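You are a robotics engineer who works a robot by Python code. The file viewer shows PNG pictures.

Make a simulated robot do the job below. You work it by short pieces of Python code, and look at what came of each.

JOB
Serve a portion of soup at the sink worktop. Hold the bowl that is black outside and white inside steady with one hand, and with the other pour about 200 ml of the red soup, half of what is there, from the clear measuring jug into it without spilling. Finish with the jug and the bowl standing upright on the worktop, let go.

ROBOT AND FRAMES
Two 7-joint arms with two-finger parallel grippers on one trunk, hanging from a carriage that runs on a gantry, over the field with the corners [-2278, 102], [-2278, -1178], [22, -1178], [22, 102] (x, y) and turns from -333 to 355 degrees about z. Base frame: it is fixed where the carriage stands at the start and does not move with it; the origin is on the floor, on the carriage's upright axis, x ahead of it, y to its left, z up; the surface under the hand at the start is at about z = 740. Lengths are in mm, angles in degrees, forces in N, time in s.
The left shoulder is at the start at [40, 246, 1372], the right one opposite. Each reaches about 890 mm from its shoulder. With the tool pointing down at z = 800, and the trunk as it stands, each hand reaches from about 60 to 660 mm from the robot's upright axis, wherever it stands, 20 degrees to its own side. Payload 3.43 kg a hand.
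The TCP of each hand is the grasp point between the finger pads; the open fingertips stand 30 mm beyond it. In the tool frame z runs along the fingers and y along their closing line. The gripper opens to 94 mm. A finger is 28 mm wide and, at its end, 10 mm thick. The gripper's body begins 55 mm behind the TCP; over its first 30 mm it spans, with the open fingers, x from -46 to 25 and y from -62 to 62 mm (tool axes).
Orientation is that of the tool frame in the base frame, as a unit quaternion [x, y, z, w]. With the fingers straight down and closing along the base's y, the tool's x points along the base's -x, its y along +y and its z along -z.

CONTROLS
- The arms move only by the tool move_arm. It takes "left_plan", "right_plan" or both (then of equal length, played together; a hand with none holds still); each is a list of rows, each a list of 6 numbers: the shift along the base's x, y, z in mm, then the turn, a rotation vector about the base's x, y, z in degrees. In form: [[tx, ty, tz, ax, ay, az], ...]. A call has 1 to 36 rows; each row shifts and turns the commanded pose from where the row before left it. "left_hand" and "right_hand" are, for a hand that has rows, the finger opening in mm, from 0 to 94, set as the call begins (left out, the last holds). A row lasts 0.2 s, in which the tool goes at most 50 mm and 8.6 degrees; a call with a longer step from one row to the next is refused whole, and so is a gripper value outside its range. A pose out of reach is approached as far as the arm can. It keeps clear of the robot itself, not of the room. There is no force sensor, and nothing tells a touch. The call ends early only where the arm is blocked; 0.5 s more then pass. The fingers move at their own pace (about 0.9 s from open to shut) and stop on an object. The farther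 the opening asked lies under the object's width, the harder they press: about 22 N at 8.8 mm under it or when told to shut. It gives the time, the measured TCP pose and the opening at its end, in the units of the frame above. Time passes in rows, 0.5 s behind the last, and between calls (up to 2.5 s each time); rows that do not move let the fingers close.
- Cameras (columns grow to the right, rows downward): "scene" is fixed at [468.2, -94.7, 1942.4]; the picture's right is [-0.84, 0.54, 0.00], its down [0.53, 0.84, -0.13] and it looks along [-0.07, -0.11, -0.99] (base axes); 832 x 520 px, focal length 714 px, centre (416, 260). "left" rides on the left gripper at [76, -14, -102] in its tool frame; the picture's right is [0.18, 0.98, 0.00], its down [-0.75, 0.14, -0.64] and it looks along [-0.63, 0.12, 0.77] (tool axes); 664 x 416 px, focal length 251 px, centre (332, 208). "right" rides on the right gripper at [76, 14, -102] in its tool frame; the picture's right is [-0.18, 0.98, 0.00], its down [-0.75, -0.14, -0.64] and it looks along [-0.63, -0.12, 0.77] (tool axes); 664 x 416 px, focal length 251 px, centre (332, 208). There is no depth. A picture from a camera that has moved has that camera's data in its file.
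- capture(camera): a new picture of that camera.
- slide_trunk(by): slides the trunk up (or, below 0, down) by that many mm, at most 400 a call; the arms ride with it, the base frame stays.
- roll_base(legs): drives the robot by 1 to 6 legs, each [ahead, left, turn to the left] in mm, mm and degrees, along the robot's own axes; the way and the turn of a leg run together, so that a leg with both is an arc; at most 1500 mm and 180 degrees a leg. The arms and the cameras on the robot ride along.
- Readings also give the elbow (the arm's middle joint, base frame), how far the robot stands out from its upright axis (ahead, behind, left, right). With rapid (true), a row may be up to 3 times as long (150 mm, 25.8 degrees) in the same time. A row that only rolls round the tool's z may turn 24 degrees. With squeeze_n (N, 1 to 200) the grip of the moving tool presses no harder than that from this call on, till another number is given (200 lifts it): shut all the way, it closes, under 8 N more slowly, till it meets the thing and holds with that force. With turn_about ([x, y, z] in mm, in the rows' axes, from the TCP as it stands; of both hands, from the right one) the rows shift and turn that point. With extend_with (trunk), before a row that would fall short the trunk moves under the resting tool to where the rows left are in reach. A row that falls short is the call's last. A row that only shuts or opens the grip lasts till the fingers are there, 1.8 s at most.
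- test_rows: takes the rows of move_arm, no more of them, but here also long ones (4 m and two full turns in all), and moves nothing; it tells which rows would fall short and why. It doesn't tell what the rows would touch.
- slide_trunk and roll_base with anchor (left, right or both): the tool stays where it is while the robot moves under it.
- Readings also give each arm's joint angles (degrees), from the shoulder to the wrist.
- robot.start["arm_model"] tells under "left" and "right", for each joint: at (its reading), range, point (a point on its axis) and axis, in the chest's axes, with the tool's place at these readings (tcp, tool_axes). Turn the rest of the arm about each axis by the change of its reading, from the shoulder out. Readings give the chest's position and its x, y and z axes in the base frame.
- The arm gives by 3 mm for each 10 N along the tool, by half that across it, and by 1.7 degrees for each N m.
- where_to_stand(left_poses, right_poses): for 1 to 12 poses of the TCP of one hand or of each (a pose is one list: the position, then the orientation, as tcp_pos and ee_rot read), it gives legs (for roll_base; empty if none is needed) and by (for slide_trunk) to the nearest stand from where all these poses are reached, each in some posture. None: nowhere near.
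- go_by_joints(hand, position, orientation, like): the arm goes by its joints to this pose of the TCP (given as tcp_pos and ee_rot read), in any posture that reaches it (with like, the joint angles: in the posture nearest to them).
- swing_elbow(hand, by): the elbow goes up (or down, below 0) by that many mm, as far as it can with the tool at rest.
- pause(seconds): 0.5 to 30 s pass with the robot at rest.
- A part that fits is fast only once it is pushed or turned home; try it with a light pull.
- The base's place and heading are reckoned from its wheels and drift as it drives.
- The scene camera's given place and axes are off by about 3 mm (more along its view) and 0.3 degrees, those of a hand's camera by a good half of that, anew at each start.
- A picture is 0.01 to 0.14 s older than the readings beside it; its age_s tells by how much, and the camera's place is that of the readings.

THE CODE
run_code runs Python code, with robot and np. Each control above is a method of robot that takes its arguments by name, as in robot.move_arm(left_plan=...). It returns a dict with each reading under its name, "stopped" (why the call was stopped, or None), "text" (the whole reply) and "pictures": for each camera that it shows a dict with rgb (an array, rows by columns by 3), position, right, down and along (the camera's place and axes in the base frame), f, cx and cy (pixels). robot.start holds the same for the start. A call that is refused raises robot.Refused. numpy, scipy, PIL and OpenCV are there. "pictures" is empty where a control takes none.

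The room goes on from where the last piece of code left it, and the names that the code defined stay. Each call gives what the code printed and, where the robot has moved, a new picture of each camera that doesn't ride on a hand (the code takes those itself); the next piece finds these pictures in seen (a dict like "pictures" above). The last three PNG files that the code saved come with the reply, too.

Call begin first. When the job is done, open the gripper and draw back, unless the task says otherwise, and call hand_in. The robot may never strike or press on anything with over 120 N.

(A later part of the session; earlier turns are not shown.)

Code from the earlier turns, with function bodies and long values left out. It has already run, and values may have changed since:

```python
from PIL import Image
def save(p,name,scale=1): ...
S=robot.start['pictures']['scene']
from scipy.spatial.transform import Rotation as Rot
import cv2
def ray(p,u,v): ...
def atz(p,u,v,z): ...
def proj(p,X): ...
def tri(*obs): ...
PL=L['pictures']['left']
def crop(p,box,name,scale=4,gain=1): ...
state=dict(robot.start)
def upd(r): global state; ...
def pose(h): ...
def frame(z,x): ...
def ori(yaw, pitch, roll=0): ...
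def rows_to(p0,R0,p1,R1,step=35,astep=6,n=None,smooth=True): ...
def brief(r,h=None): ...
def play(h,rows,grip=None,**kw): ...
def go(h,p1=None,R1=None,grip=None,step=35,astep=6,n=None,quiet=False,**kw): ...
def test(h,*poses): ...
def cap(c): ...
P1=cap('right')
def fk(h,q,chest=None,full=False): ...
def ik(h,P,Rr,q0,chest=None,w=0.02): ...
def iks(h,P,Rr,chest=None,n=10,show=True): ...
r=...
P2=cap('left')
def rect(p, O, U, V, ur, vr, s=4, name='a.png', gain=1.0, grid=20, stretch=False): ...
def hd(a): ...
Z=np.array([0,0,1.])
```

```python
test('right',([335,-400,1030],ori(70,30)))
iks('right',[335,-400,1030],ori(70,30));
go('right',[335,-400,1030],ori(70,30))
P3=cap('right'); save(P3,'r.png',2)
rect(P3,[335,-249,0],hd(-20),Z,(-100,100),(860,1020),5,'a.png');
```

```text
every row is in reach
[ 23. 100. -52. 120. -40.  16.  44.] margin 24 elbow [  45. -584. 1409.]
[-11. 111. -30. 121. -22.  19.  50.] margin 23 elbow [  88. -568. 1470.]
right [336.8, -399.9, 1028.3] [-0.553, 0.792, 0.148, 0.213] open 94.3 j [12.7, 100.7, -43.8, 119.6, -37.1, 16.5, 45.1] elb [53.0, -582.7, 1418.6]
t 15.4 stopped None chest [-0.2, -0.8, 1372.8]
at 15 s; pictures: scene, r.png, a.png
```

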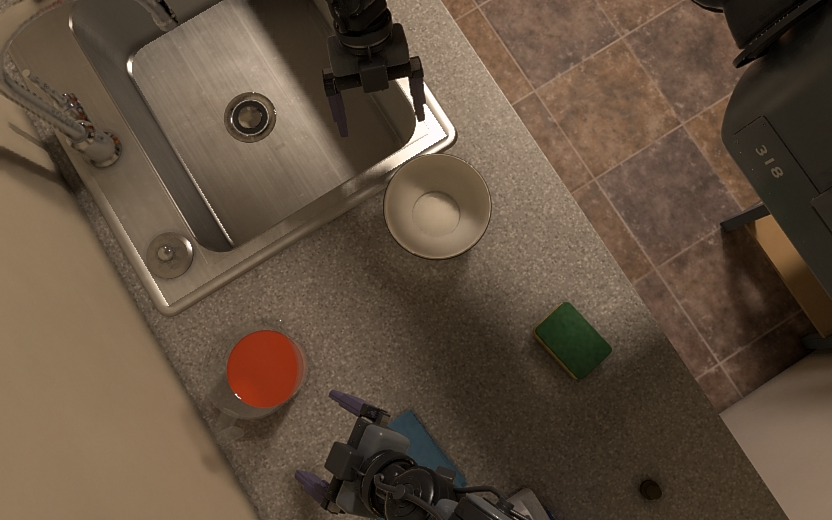

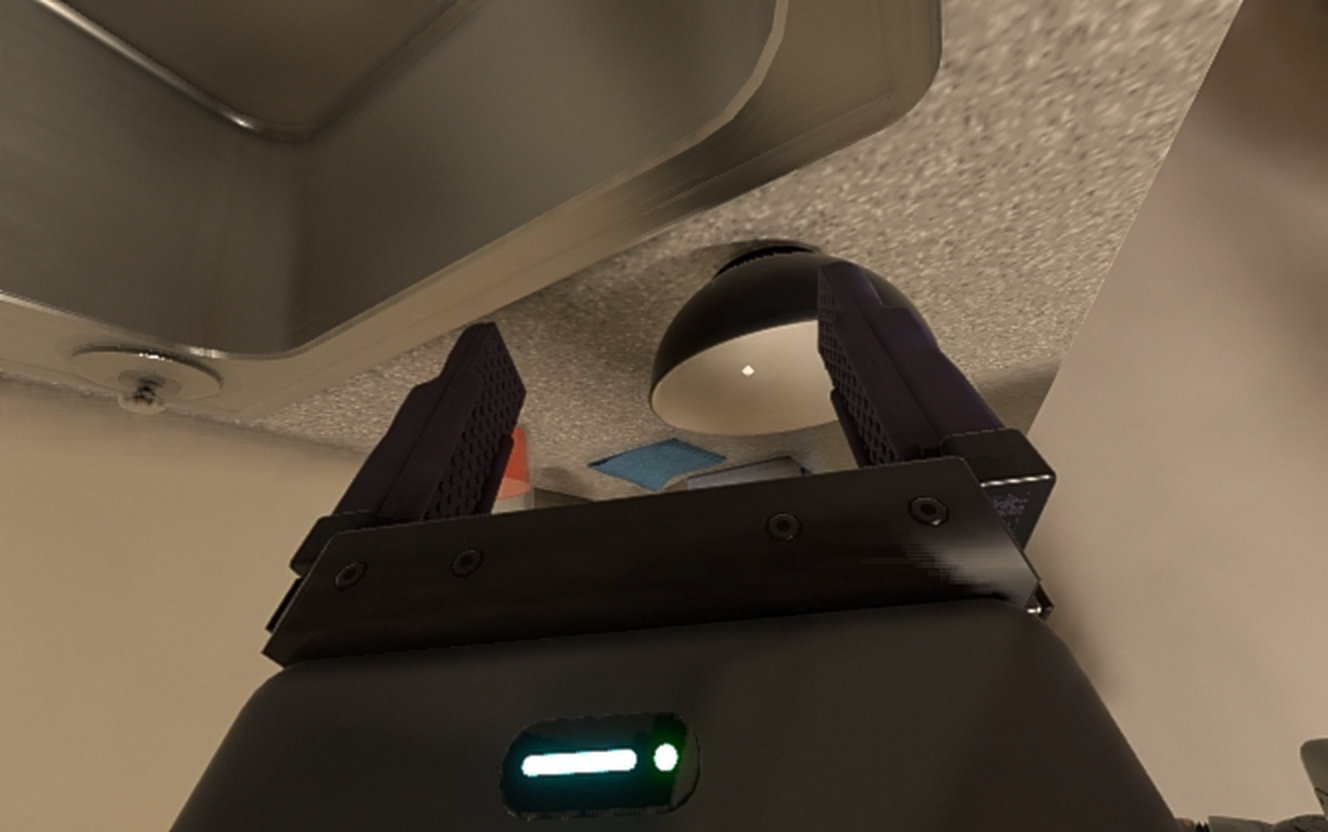

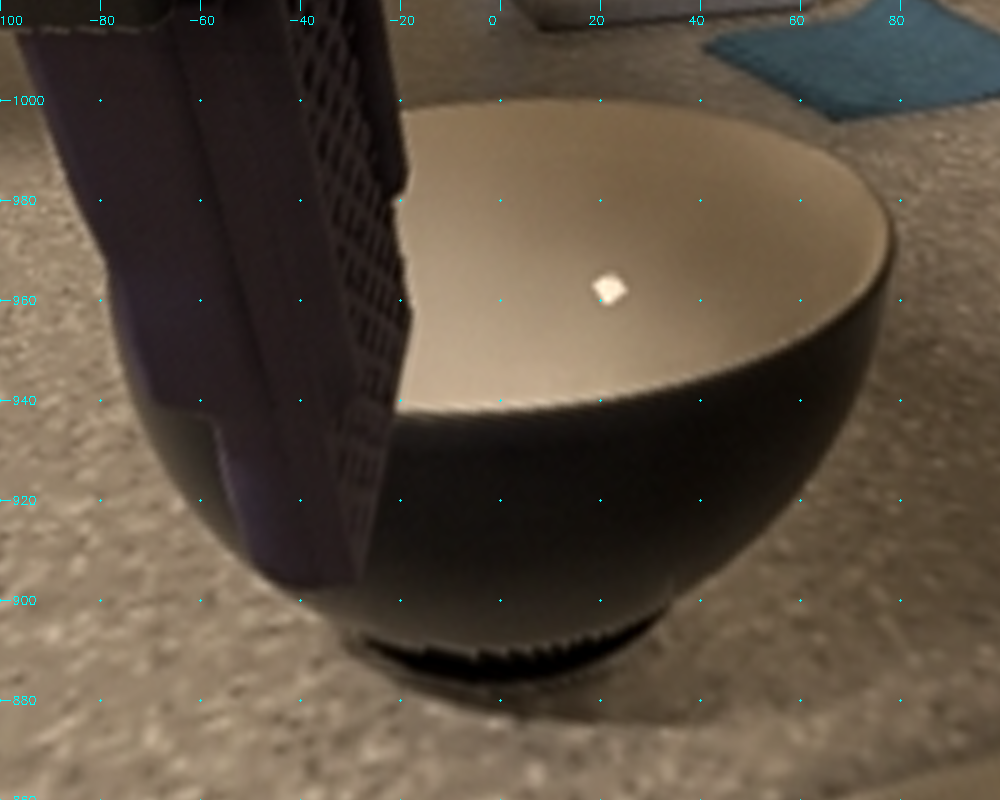

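```python
go('right',[322,-420,1010],ori(85,33))
P4=cap('right'); save(P4,'r.png',2)
rect(P4,[335,-249,0],hd(0),Z,(-100,100),(860,1020),5,'a.png');
rect(S,[0,0,976],[1,0,0],[0,1,0],(240,430),(-345,-155),5,'b.png');
```

```text
right [322.4, -418.6, 1012.7] [-0.649, 0.706, 0.194, 0.207] open 94.3 j [9.7, 96.6, -40.3, 111.2, -46.1, 26.1, 24.6] elb [59.1, -585.9, 1394.0]
t 16.7 stopped None chest [-0.2, -0.8, 1372.8]
at 17 s; pictures: scene, r.png, a.png, b.png
```

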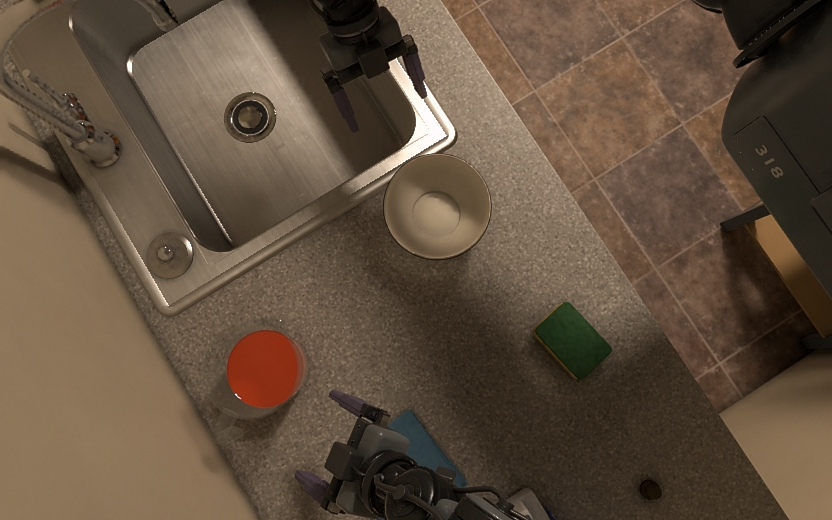

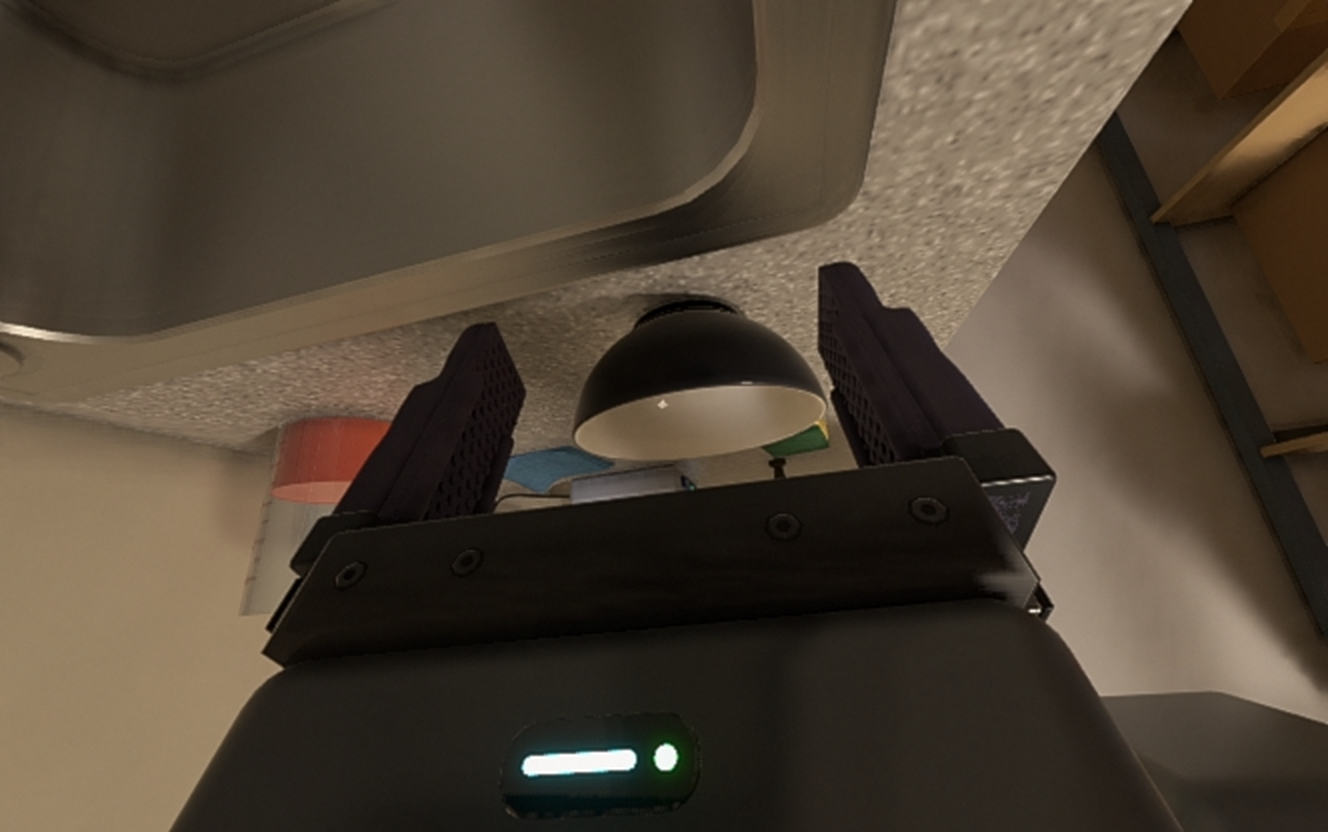

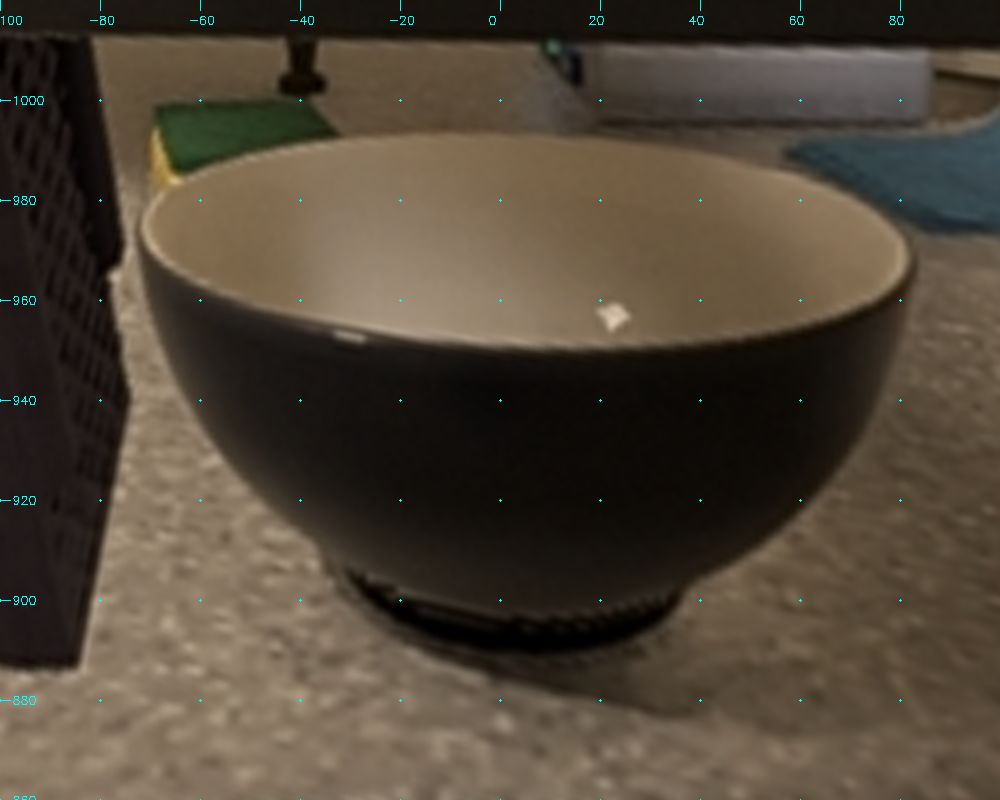

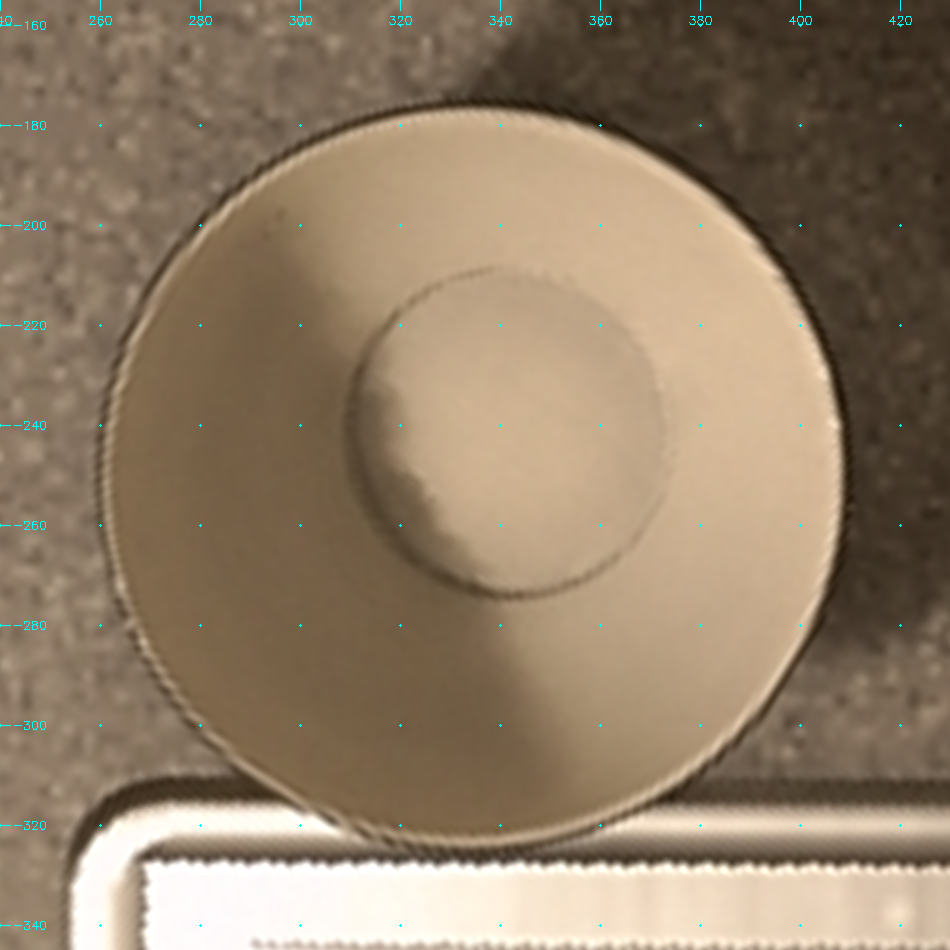

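```python
print(tri((P1,1115/2,365/2),(PL,577/1.5,327/1.5)))
print(tri((P1,1315/2,195/2),(PL,600/1.5,224/1.5)))
Sc=cap('scene')
def tool2base(h,X):
    p,Rr=pose(h); return p+Rr.apply(X)
def overlay(p,segs,box,name,scale=4,gain=1.):
    im=Image.fromarray(np.clip(p['rgb']*float(gain),0,255).astype(np.uint8)).crop(box); im=np.array(im.resize((int(im.width*scale),int(im.height*scale)),Image.BICUBIC))
    for s in segs:
        uv=(proj(p,np.array(s))-np.array(box[:2]))*scale
        cv2.polylines(im,[np.round(uv*8).astype(np.int32)],False,(0,255,0),1,cv2.LINE_AA,3)
    Image.fromarray(im).save(name)
def fingers(h):
    o=state[h+'_opening']/2;out=[]
    for s in(-1,1):
        out.append(tool2base(h,[[-14,s*o,-40],[-14,s*o,30],[14,s*o,30],[14,s*o,-40]]))
        out.append(tool2base(h,[[-14,s*o,30],[-14,s*(o+10),30],[14,s*(o+10),30],[14,s*o,30]]))
        out.append(tool2base(h,[[-14,s*o,0],[14,s*o,0]]))
    return out
overlay(Sc,fingers('left'),(280,375,420,520),'a.png',7,1.8)
overlay(Sc,fingers('right'),(300,10,450,150),'b.png',7,1.8)
overlay(P2,fingers('left'),(120,100,540,290),'c.png',3.5,1.5)
```

```text
(array([ 589.2,  149.1, 1012.4]), [2.5, 2.5])
(array([450.3, 145.1, 957.3]), [2.4, 2.4])
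at 17 s; pictures: a.png, b.png, c.png
```

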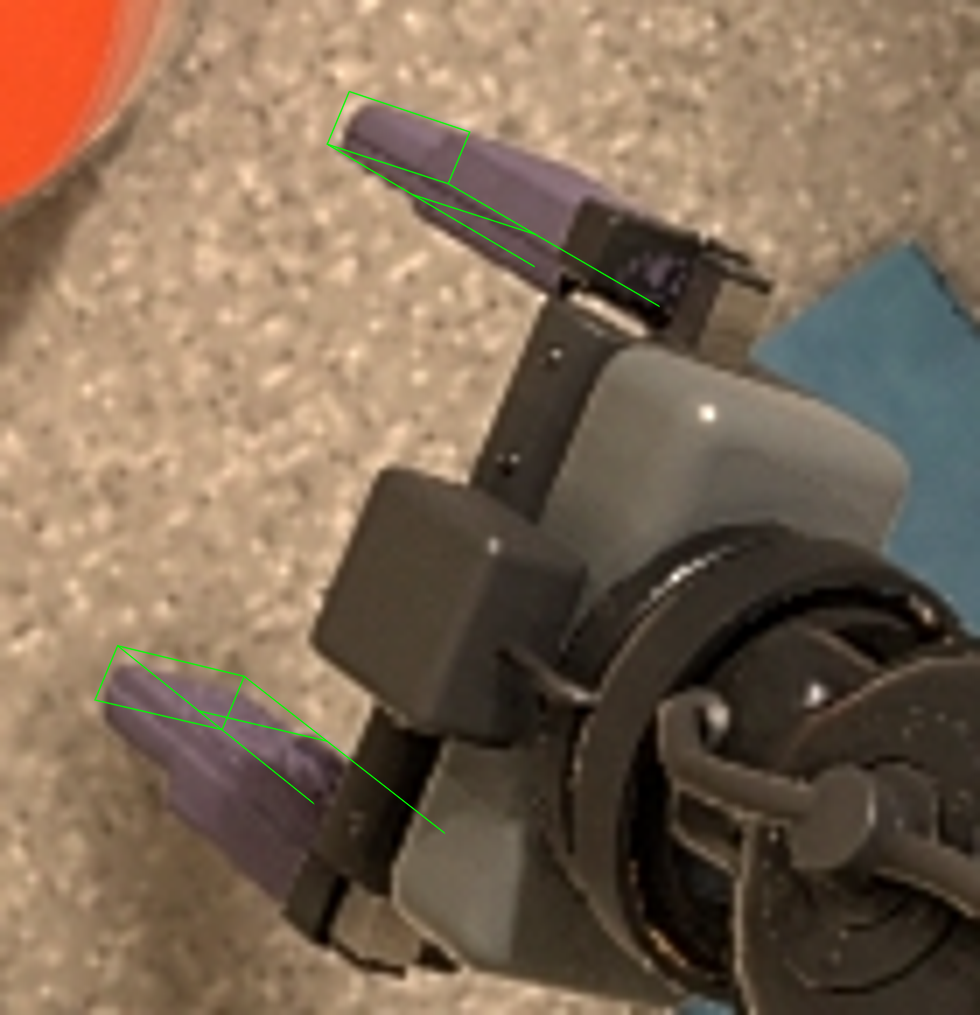

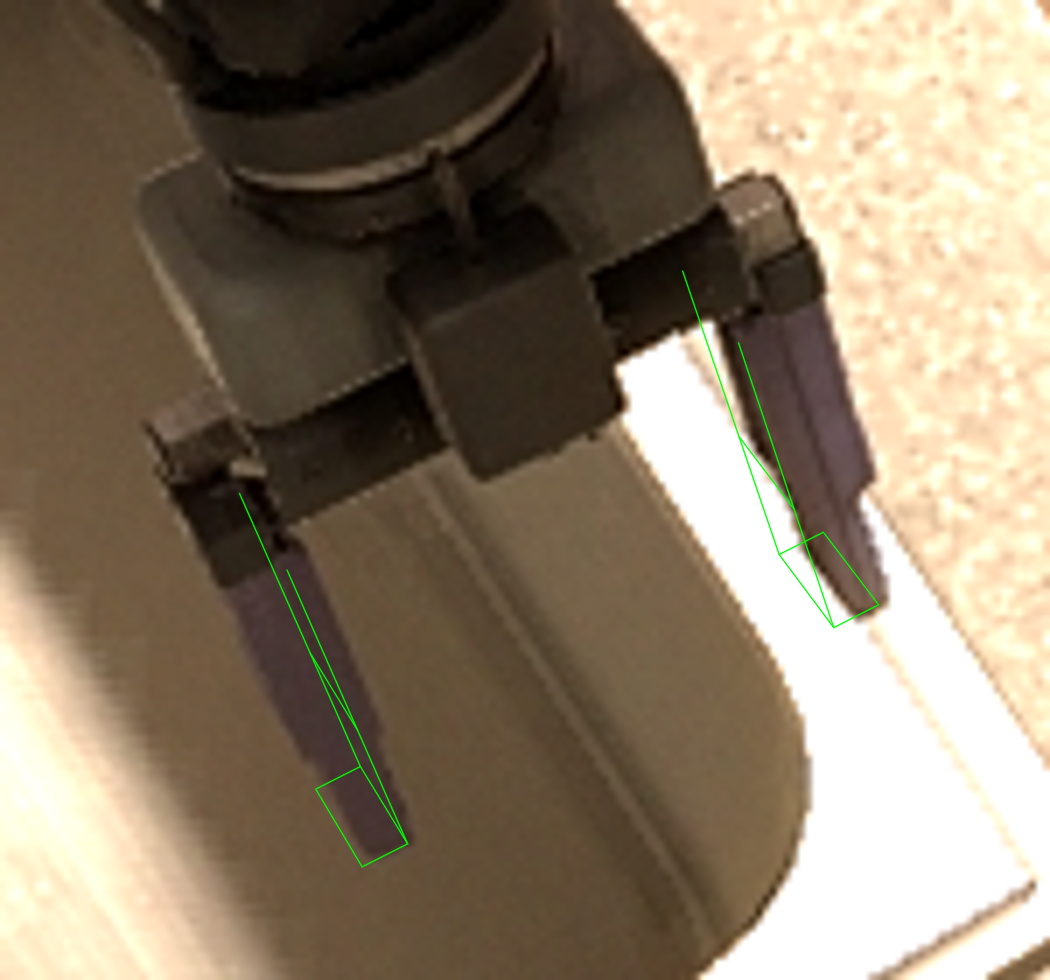

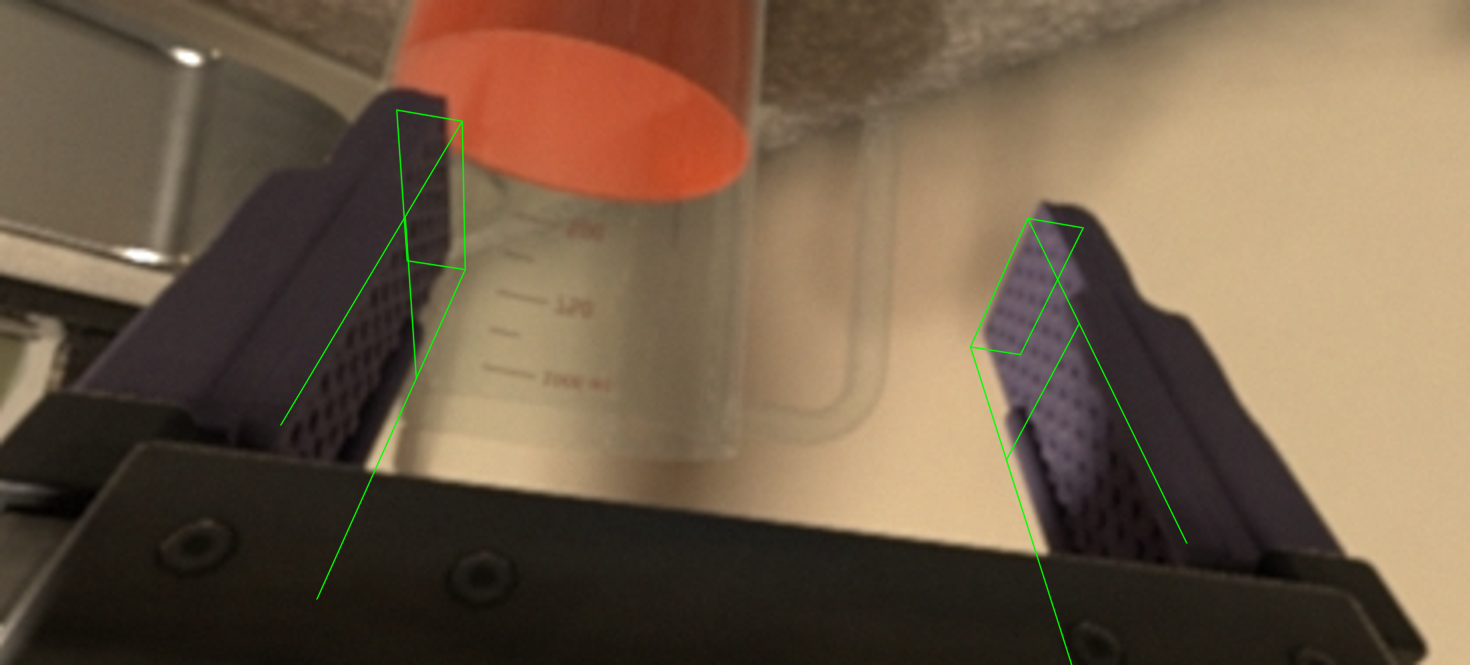

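```python
BOWL=np.array([338.,-250,975]); JC=np.array([651.5,-192.,900]); HA=33.
# jug frame: origin bottom centre, x toward spout, z up
def jugR(spout,tilt): return Rot.from_euler('z',spout,degrees=True)*Rot.from_euler('y',tilt,degrees=True)
LIP=np.array([72,0,152.])
def grasp(pitch,roll):
    Rj=jugR(HA+180,0); Pg=JC+hd(HA)*97+Z*105; Rg=ori(HA-90,pitch,roll)
    return Rj.inv().apply(Pg-JC),Rj.inv()*Rg
def tcp_for(lip,spout,tilt,G):
    Rj=jugR(spout,tilt); return lip+Rj.apply(G[0]-LIP),Rj*G[1]
def chain(h,poses,q0,cz):
    ch=(np.array([0,0,cz]),np.eye(3));q=np.array(q0,float);out=[]
    for P,Rr in poses:
        q,e,m=ik(h,np.array(P,float),Rr,q,ch);out.append((q,e,m,fk(h,q,ch,True)[2]))
    return out
for roll in(0,180):
  G=grasp(70,roll)
  for cz in(1370,1270,1200):
    ps=[(JC+hd(HA)*97+Z*105,ori(HA-90,70,roll))]
    for t,zl in((0,1100),(35,1060),(65,1010),(85,1000)):
        ps.append(tcp_for(np.r_[BOWL[:2],zl]-hd(-140)*22,-140,t,G))
    s=iks('left',*ps[0],chest=(np.array([0,0,cz]),np.eye(3)),n=5,show=False)
    print('roll',roll,'cz',cz,len(s))
    if s:
        for q,e,m,pt in chain('left',ps,s[0][0],cz): print('  ',q.round(0),round(e,1),round(m),pt[3].round(0),pt[5].round(0))
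```

```text
roll 0 cz 1370 0
roll 0 cz 1270 1
   [ 68.   1. -76.  43. -19.   9.  60.] 0.0 24 [ 358.  224. 1150.] [ 636.   11. 1070.]
   [ 41.  21. -63. 114. -17. -44.  56.] 0.0 30 [ 265.  344. 1034.] [ 370.   10. 1118.]
   [ 49.  19. -71. 119.  -0. -61.  18.] 0.0 25 [ 297.  326. 1062.] [ 338.  -17. 1172.]
   [  87.    8. -112.  119.   38.  -77.    2.] 0.0 25 [ 379.  264. 1242.] [ 282.  -64. 1171.]
   [  95.   -3. -102.  118.  -34.  -90.   51.] 0.0 20 [ 376.  199. 1292.] [ 238. -101. 1170.]
roll 0 cz 1200 2
   [ 73.   5. -73.  51. -24.   4.  64.] 0.0 28 [ 368.  244. 1108.] [ 636.   11. 1070.]
   [ 51.  20. -59. 117. -32. -48.  73.] 0.0 27 [ 304.  337. 1005.] [ 370.   10. 1118.]
   [ 67.  18. -67. 120. -38. -63.  60.] 0.0 24 [ 350.  321. 1082.] [ 338.  -17. 1172.]
   [ 81.  11. -82. 121. -30. -78.  42.] 0.0 23 [ 375.  278. 1151.] [ 282.  -64. 1171.]
   [ 88.   2. -88. 120. -25. -88.  27.] 0.0 24 [ 380.  226. 1188.] [ 238. -101. 1170.]
roll 180 cz 1370 0
roll 180 cz 1270 3
   [  73.    2.  -90.   44.  -11.   11. -107.] 0.0 25 [ 364.  228. 1168.] [ 636.   11. 1070.]
   [  61.   26.  -84.  114.   -8.  -42. -108.] 0.0 30 [ 319.  368. 1119.] [ 370.   10. 1118.]
   [  87.   20. -101.  119.   -8.  -60. -115.] 0.0 25 [ 367.  336. 1247.] [ 338.  -17. 1172.]
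   [ 102.    3. -107.  119.  -36.  -77. -100.] 0.0 25 [ 375.  234. 1331.] [ 282.  -64. 1171.]
   [  93.   -4.  -99.  117.  -46.  -90. -120.] 0.0 19 [ 376.  193. 1280.] [ 238. -101. 1170.]
roll 180 cz 1200 3
   [  78.    6.  -87.   52.  -16.    7. -104.] 0.0 29 [ 373.  250. 1132.] [ 636.   11. 1070.]
   [ 66.  25. -75. 118. -25. -44. -95.] 0.0 26 [ 335.  362. 1077.] [ 370.   10. 1118.]
   [ 88.  20. -85. 120. -37. -58. -99.] 0.0 24 [ 369.  331. 1189.] [ 338.  -17. 1172.]
   [  86.    8.  -82.  120.  -51.  -77. -114.] 0.0 24 [ 380.  261. 1183.] [ 282.  -64. 1171.]
   [  84.   -1.  -81.  119.  -50.  -89. -136.] 0.0 22 [ 377.  209. 1169.] [ 238. -101. 1170.]
at 17 s; pictures: none, as the robot has not moved
```

```python
go('right',[322,-420,1070],ori(85,25))
r=upd(robot.slide_trunk(by=-115,anchor='both'));brief(r)
Rg=ori(HA-90,70); PG=JC+hd(HA)*97+Z*105
test('left',(PG-Rg.apply([0,0,110]),Rg),(PG,Rg))
```

```text
right [321.4, -420.9, 1067.6] [-0.659, 0.72, 0.146, 0.161] open 94.3 j [13.3, 103.4, -35.7, 119.4, -51.6, 22.6, 31.7] elb [49.1, -580.8, 1438.3]
t 17.8 stopped None chest [-0.2, -0.8, 1372.8]
left [609.9, -59.8, 1050.7] [0.433, 0.834, -0.159, 0.303] open 93.8 j [103.3, 17.0, -110.5, 86.4, -35.6, 1.8, 109.6] elb [365.6, 317.9, 1324.1]
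right [322.2, -421.6, 1069.0] [-0.659, 0.72, 0.147, 0.16] open 94.3 j [21.2, 114.7, -28.5, 123.7, -56.7, 36.8, 38.0] elb [19.1, -560.9, 1387.4]
t 20.1 stopped None chest [1.0, -0.8, 1256.9]
every row is in reach
at 20 s; pictures: scene
```

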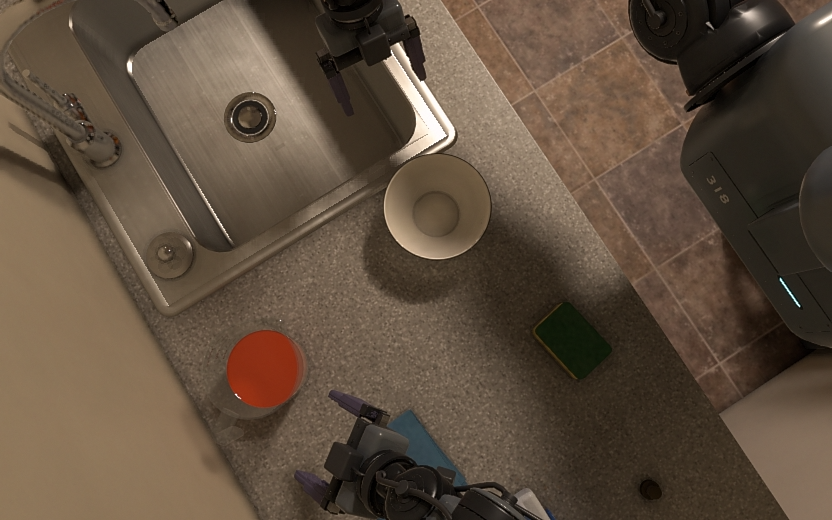

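```python
go('left',PG-Rg.apply([0,0,90]),Rg,grip=60)
P5=cap('left'); save(P5,'l.png',2)
rect(P5,JC*[1,1,0],hd(HA),Z,(-70,150),(870,1090),4.5,'a.png',stretch=(30,170));
Sc=cap('scene')
overlay(Sc,fingers('left'),(170,310,380,520),'b.png',5,1.8)
```

```text
left [687.2, -68.8, 1035.6] [0.391, 0.718, -0.275, 0.506] open 60.0 j [86.0, 20.6, -108.5, 74.5, 0.4, 2.6, 90.7] elb [367.3, 335.9, 1226.3]
t 22.0 stopped None chest [0.8, -0.8, 1256.6]
at 22 s; pictures: scene, l.png, a.png, b.png
```

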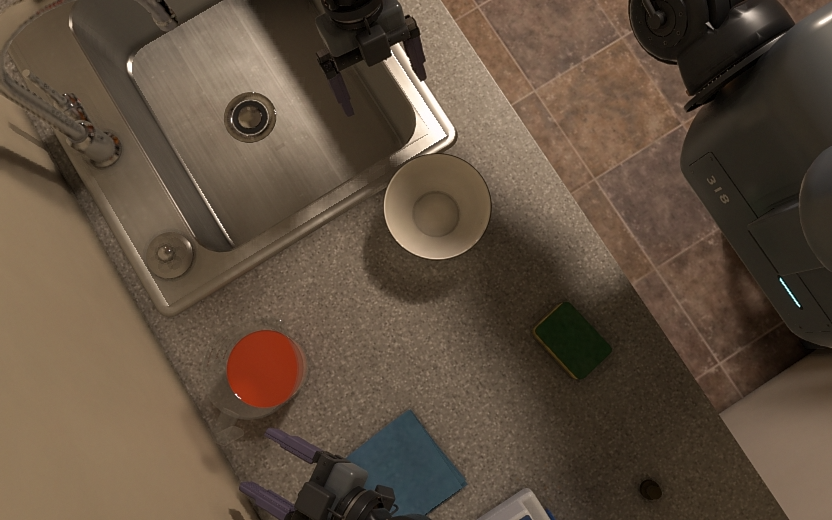

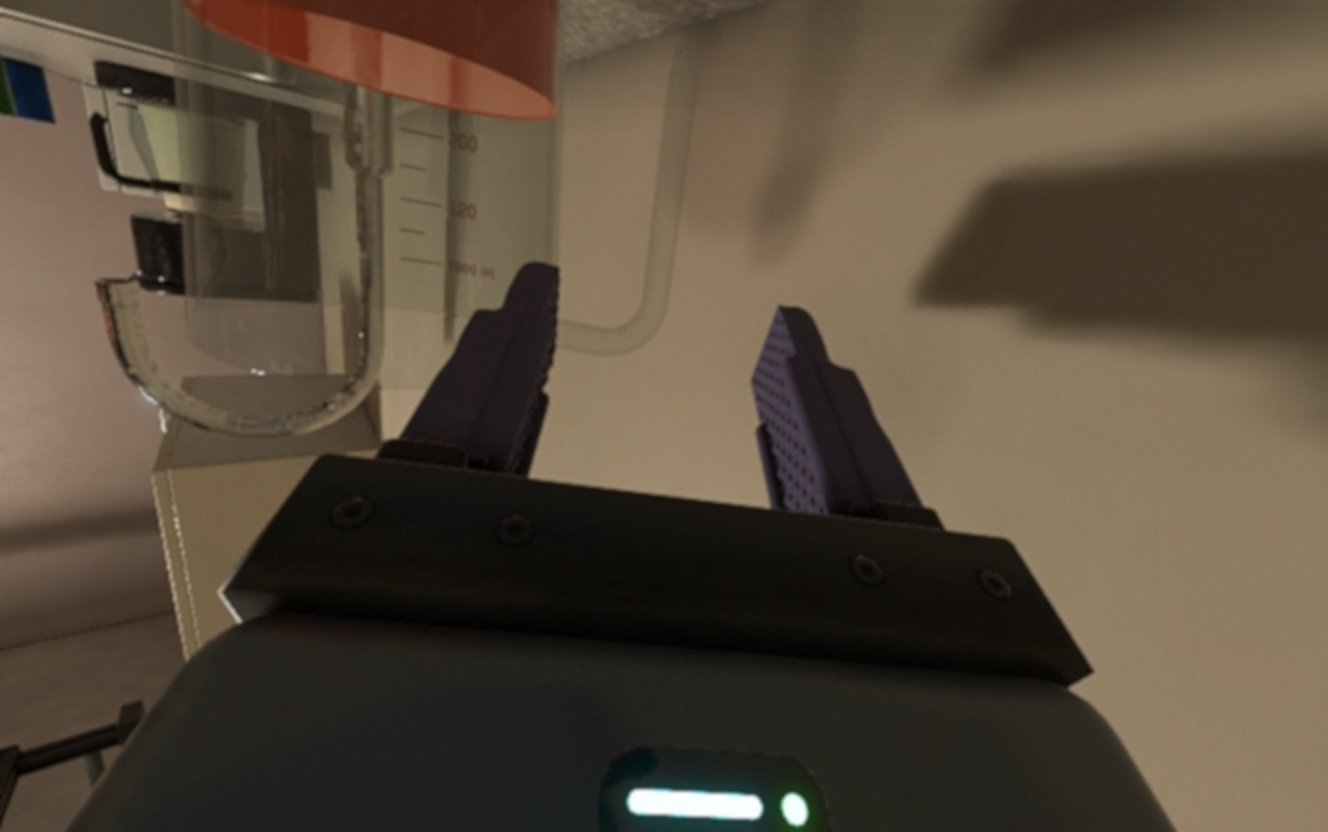

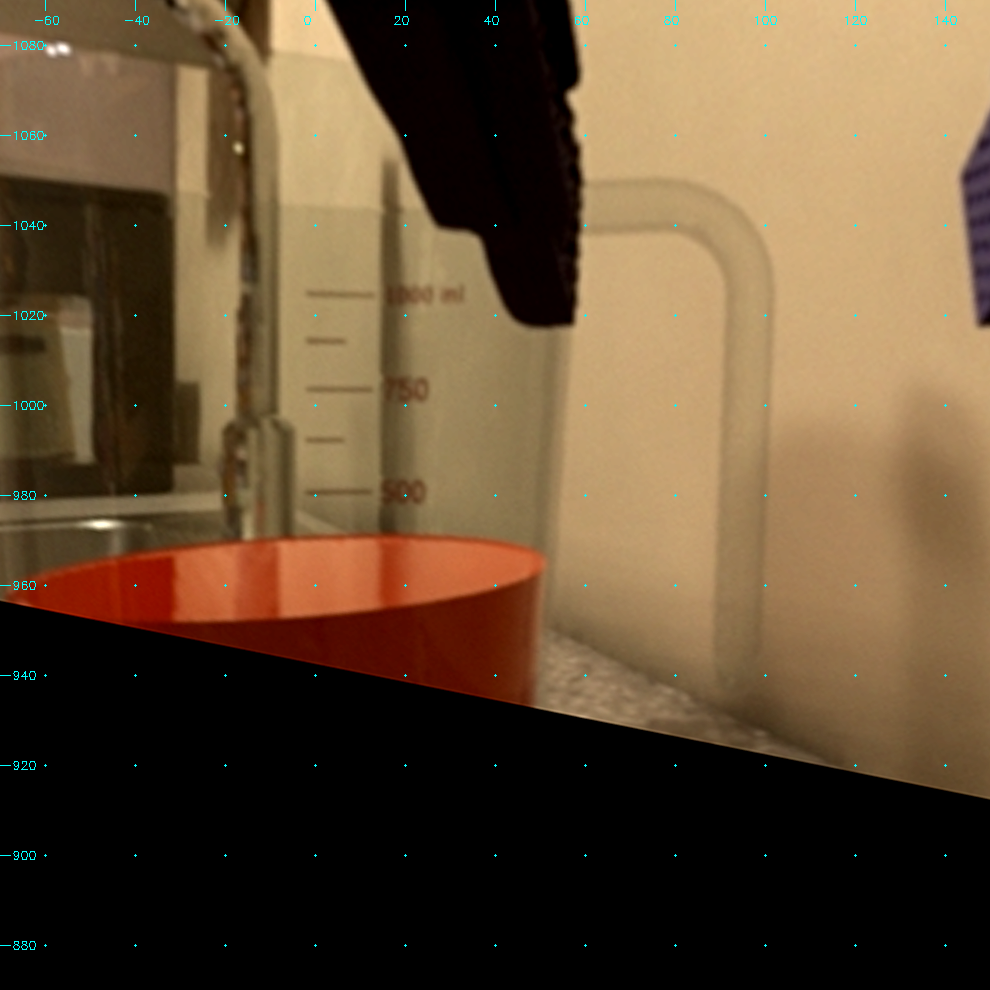

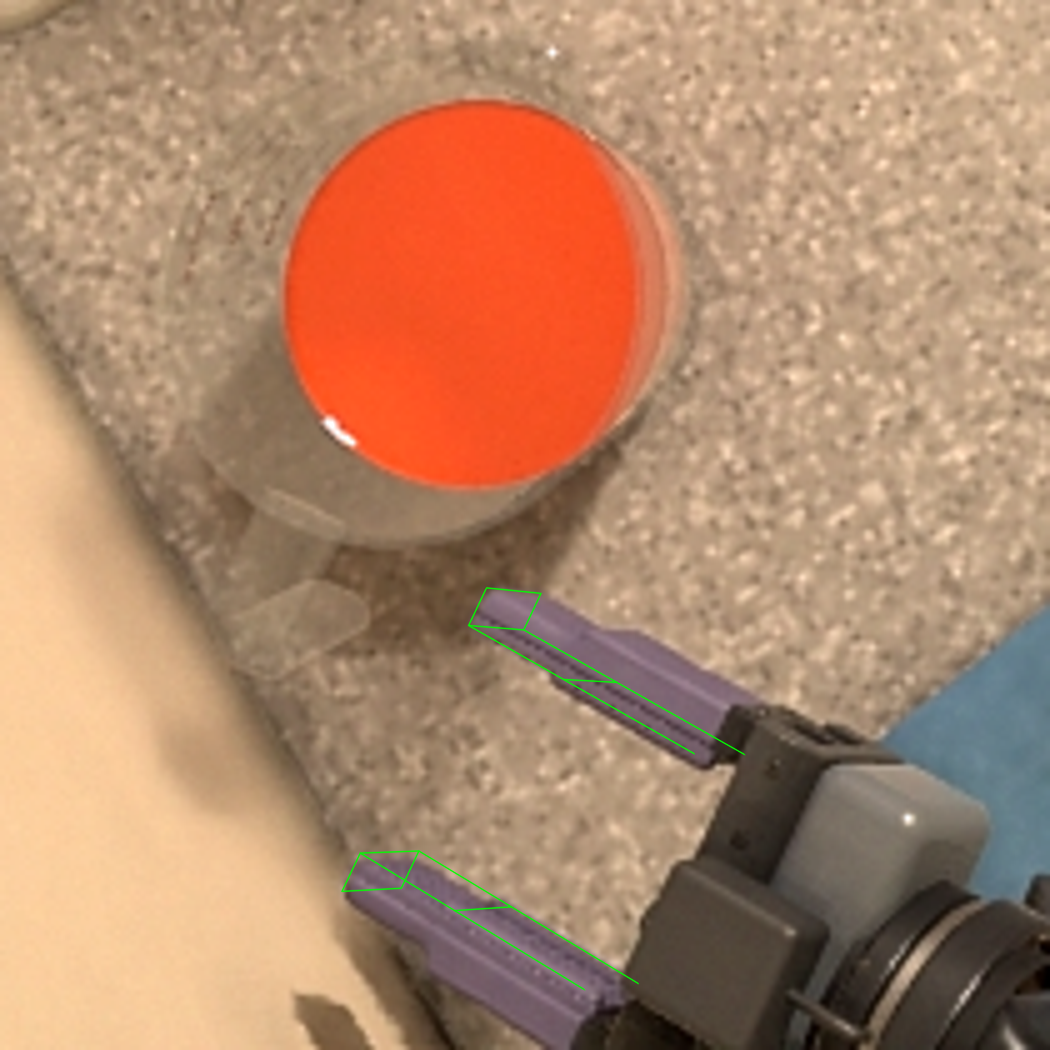

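```python
print([atz(P2,u/2,v/2,900).round(0) for u,v in[(1320,68),(1100,143),(850,230)]],[atz(P1,u/2,v/2,900).round(0) for u,v in[(640,324),(540,313),(200,266)]],atz(P5,620/2,50/2,900))
PG=JC+hd(HA)*96.3+Z*105
go('left',PG-Rg.apply([0,0,48]),Rg,grip=26,n=8)
P6=cap('left'); save(P6,'l.png',2)
rect(P6,JC*[1,1,0],hd(HA),Z,(-30,150),(920,1090),5,'a.png',stretch=(30,170));
Sc=cap('scene')
overlay(Sc,fingers('left'),(190,380,330,520),'b.png',7,1.8)
```

```text
[array([781.,  68., 900.]), array([781.,  10., 900.]), array([ 782., -105.,  900.])] [array([ 792., -208.,  900.]), array([ 794., -309.,  900.]), array([ 785., -564.,  900.])] [ 787.6  -289.25  900.  ]
left [709.7, -99.9, 1021.0] [0.391, 0.721, -0.275, 0.501] open 26.3 j [83.2, 12.9, -107.3, 63.1, -0.4, 6.0, 90.6] elb [372.8, 292.9, 1209.9]
t 23.8 stopped None chest [1.0, -0.8, 1256.6]
at 24 s; pictures: scene, l.png, a.png, b.png
```

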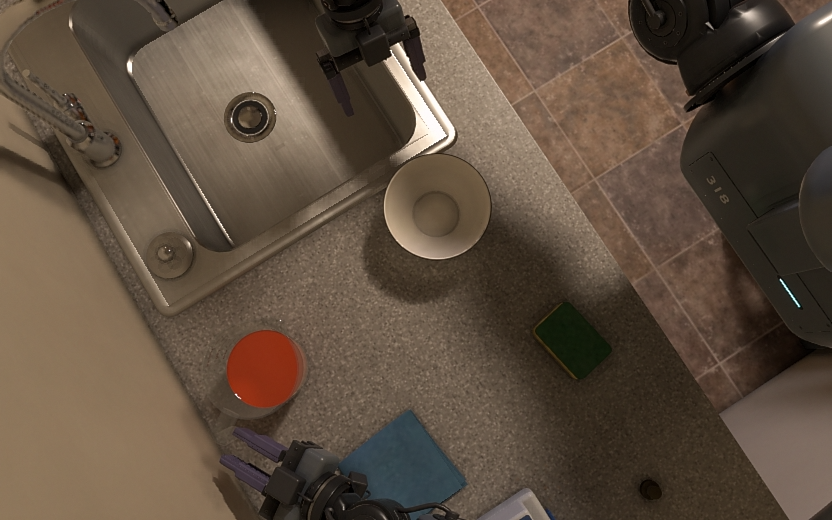

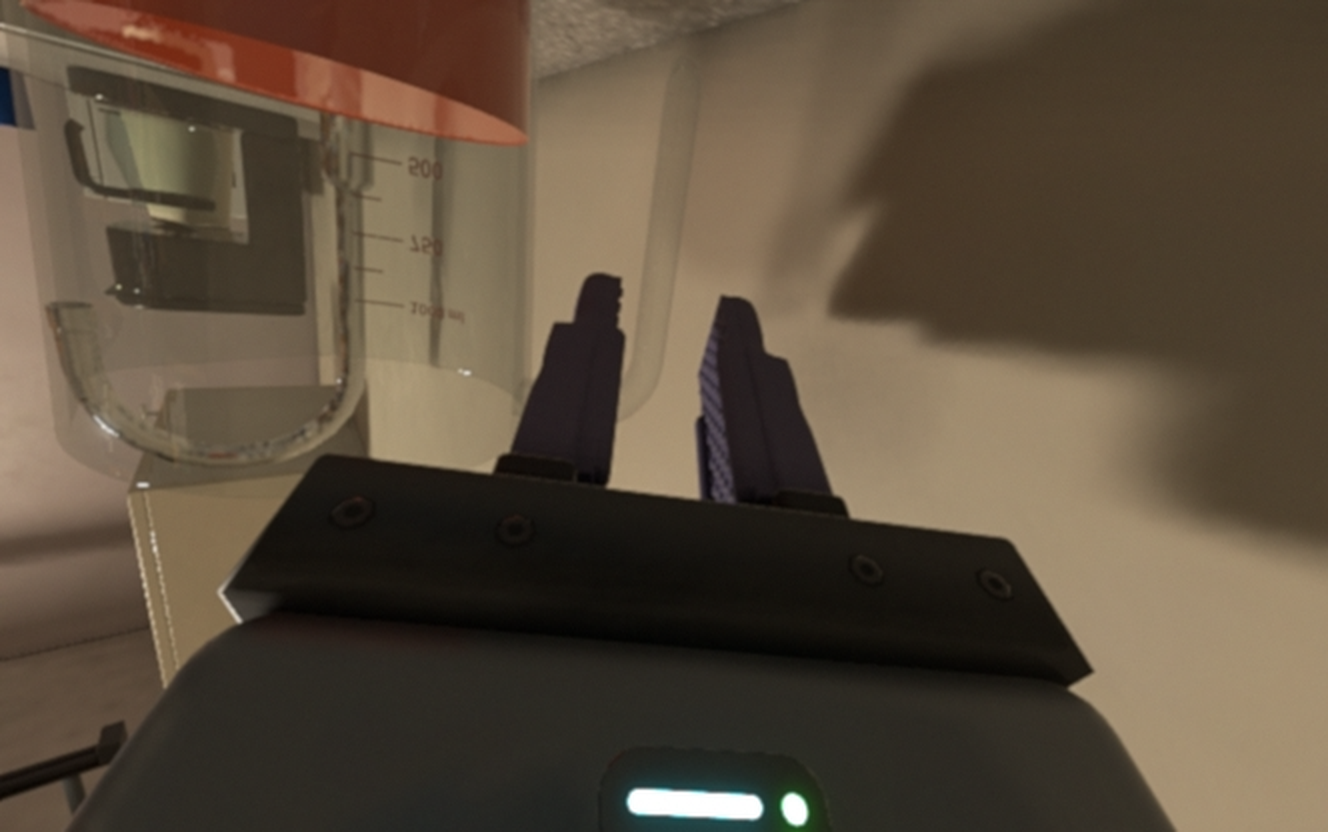

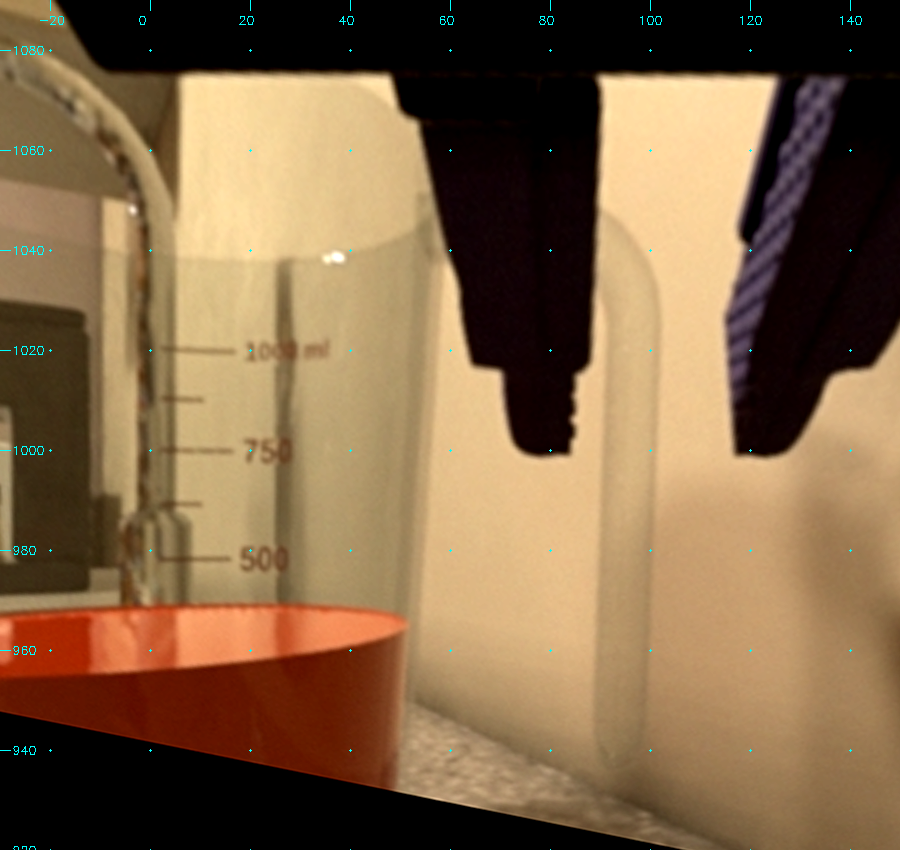

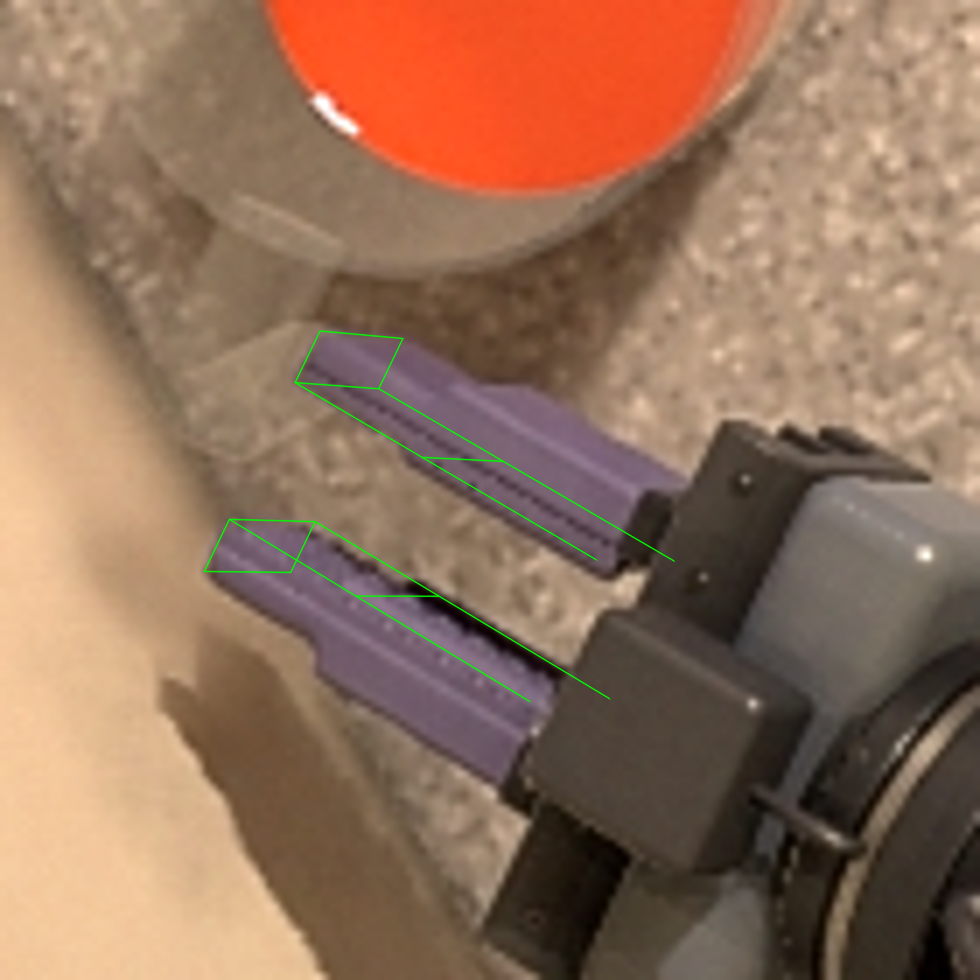

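```python
go('left',PG-Rg.apply([0,0,42]),Rg,n=2)
go('left',PG-Rg.apply([0,0,2]),Rg,n=8)
print(PG-Rg.apply([0,0,2]))
P7=cap('left'); save(P7,'l.png',2)
rect(P7,JC*[1,1,0],hd(HA),Z,(-30,150),(920,1090),5,'a.png',stretch=(30,170));
Sc=cap('scene')
overlay(Sc,fingers('left'),(180,360,320,500),'b.png',7,1.8)
```

```text
left [709.1, -106.8, 1017.4] [0.39, 0.721, -0.27, 0.505] open 26.3 j [82.8, 12.0, -107.1, 62.5, -0.2, 5.1, 90.2] elb [372.1, 286.9, 1207.1]
t 24.7 stopped None chest [0.9, -0.8, 1256.6]
left [732.8, -139.2, 1006.4] [0.394, 0.718, -0.274, 0.504] open 26.3 j [79.9, 2.8, -106.1, 47.5, -0.6, 11.1, 89.5] elb [372.3, 233.3, 1185.5]
t 26.6 stopped None chest [0.9, -0.8, 1256.6]
[ 731.24 -137.98 1005.68]
at 27 s; pictures: scene, l.png, a.png, b.png
```

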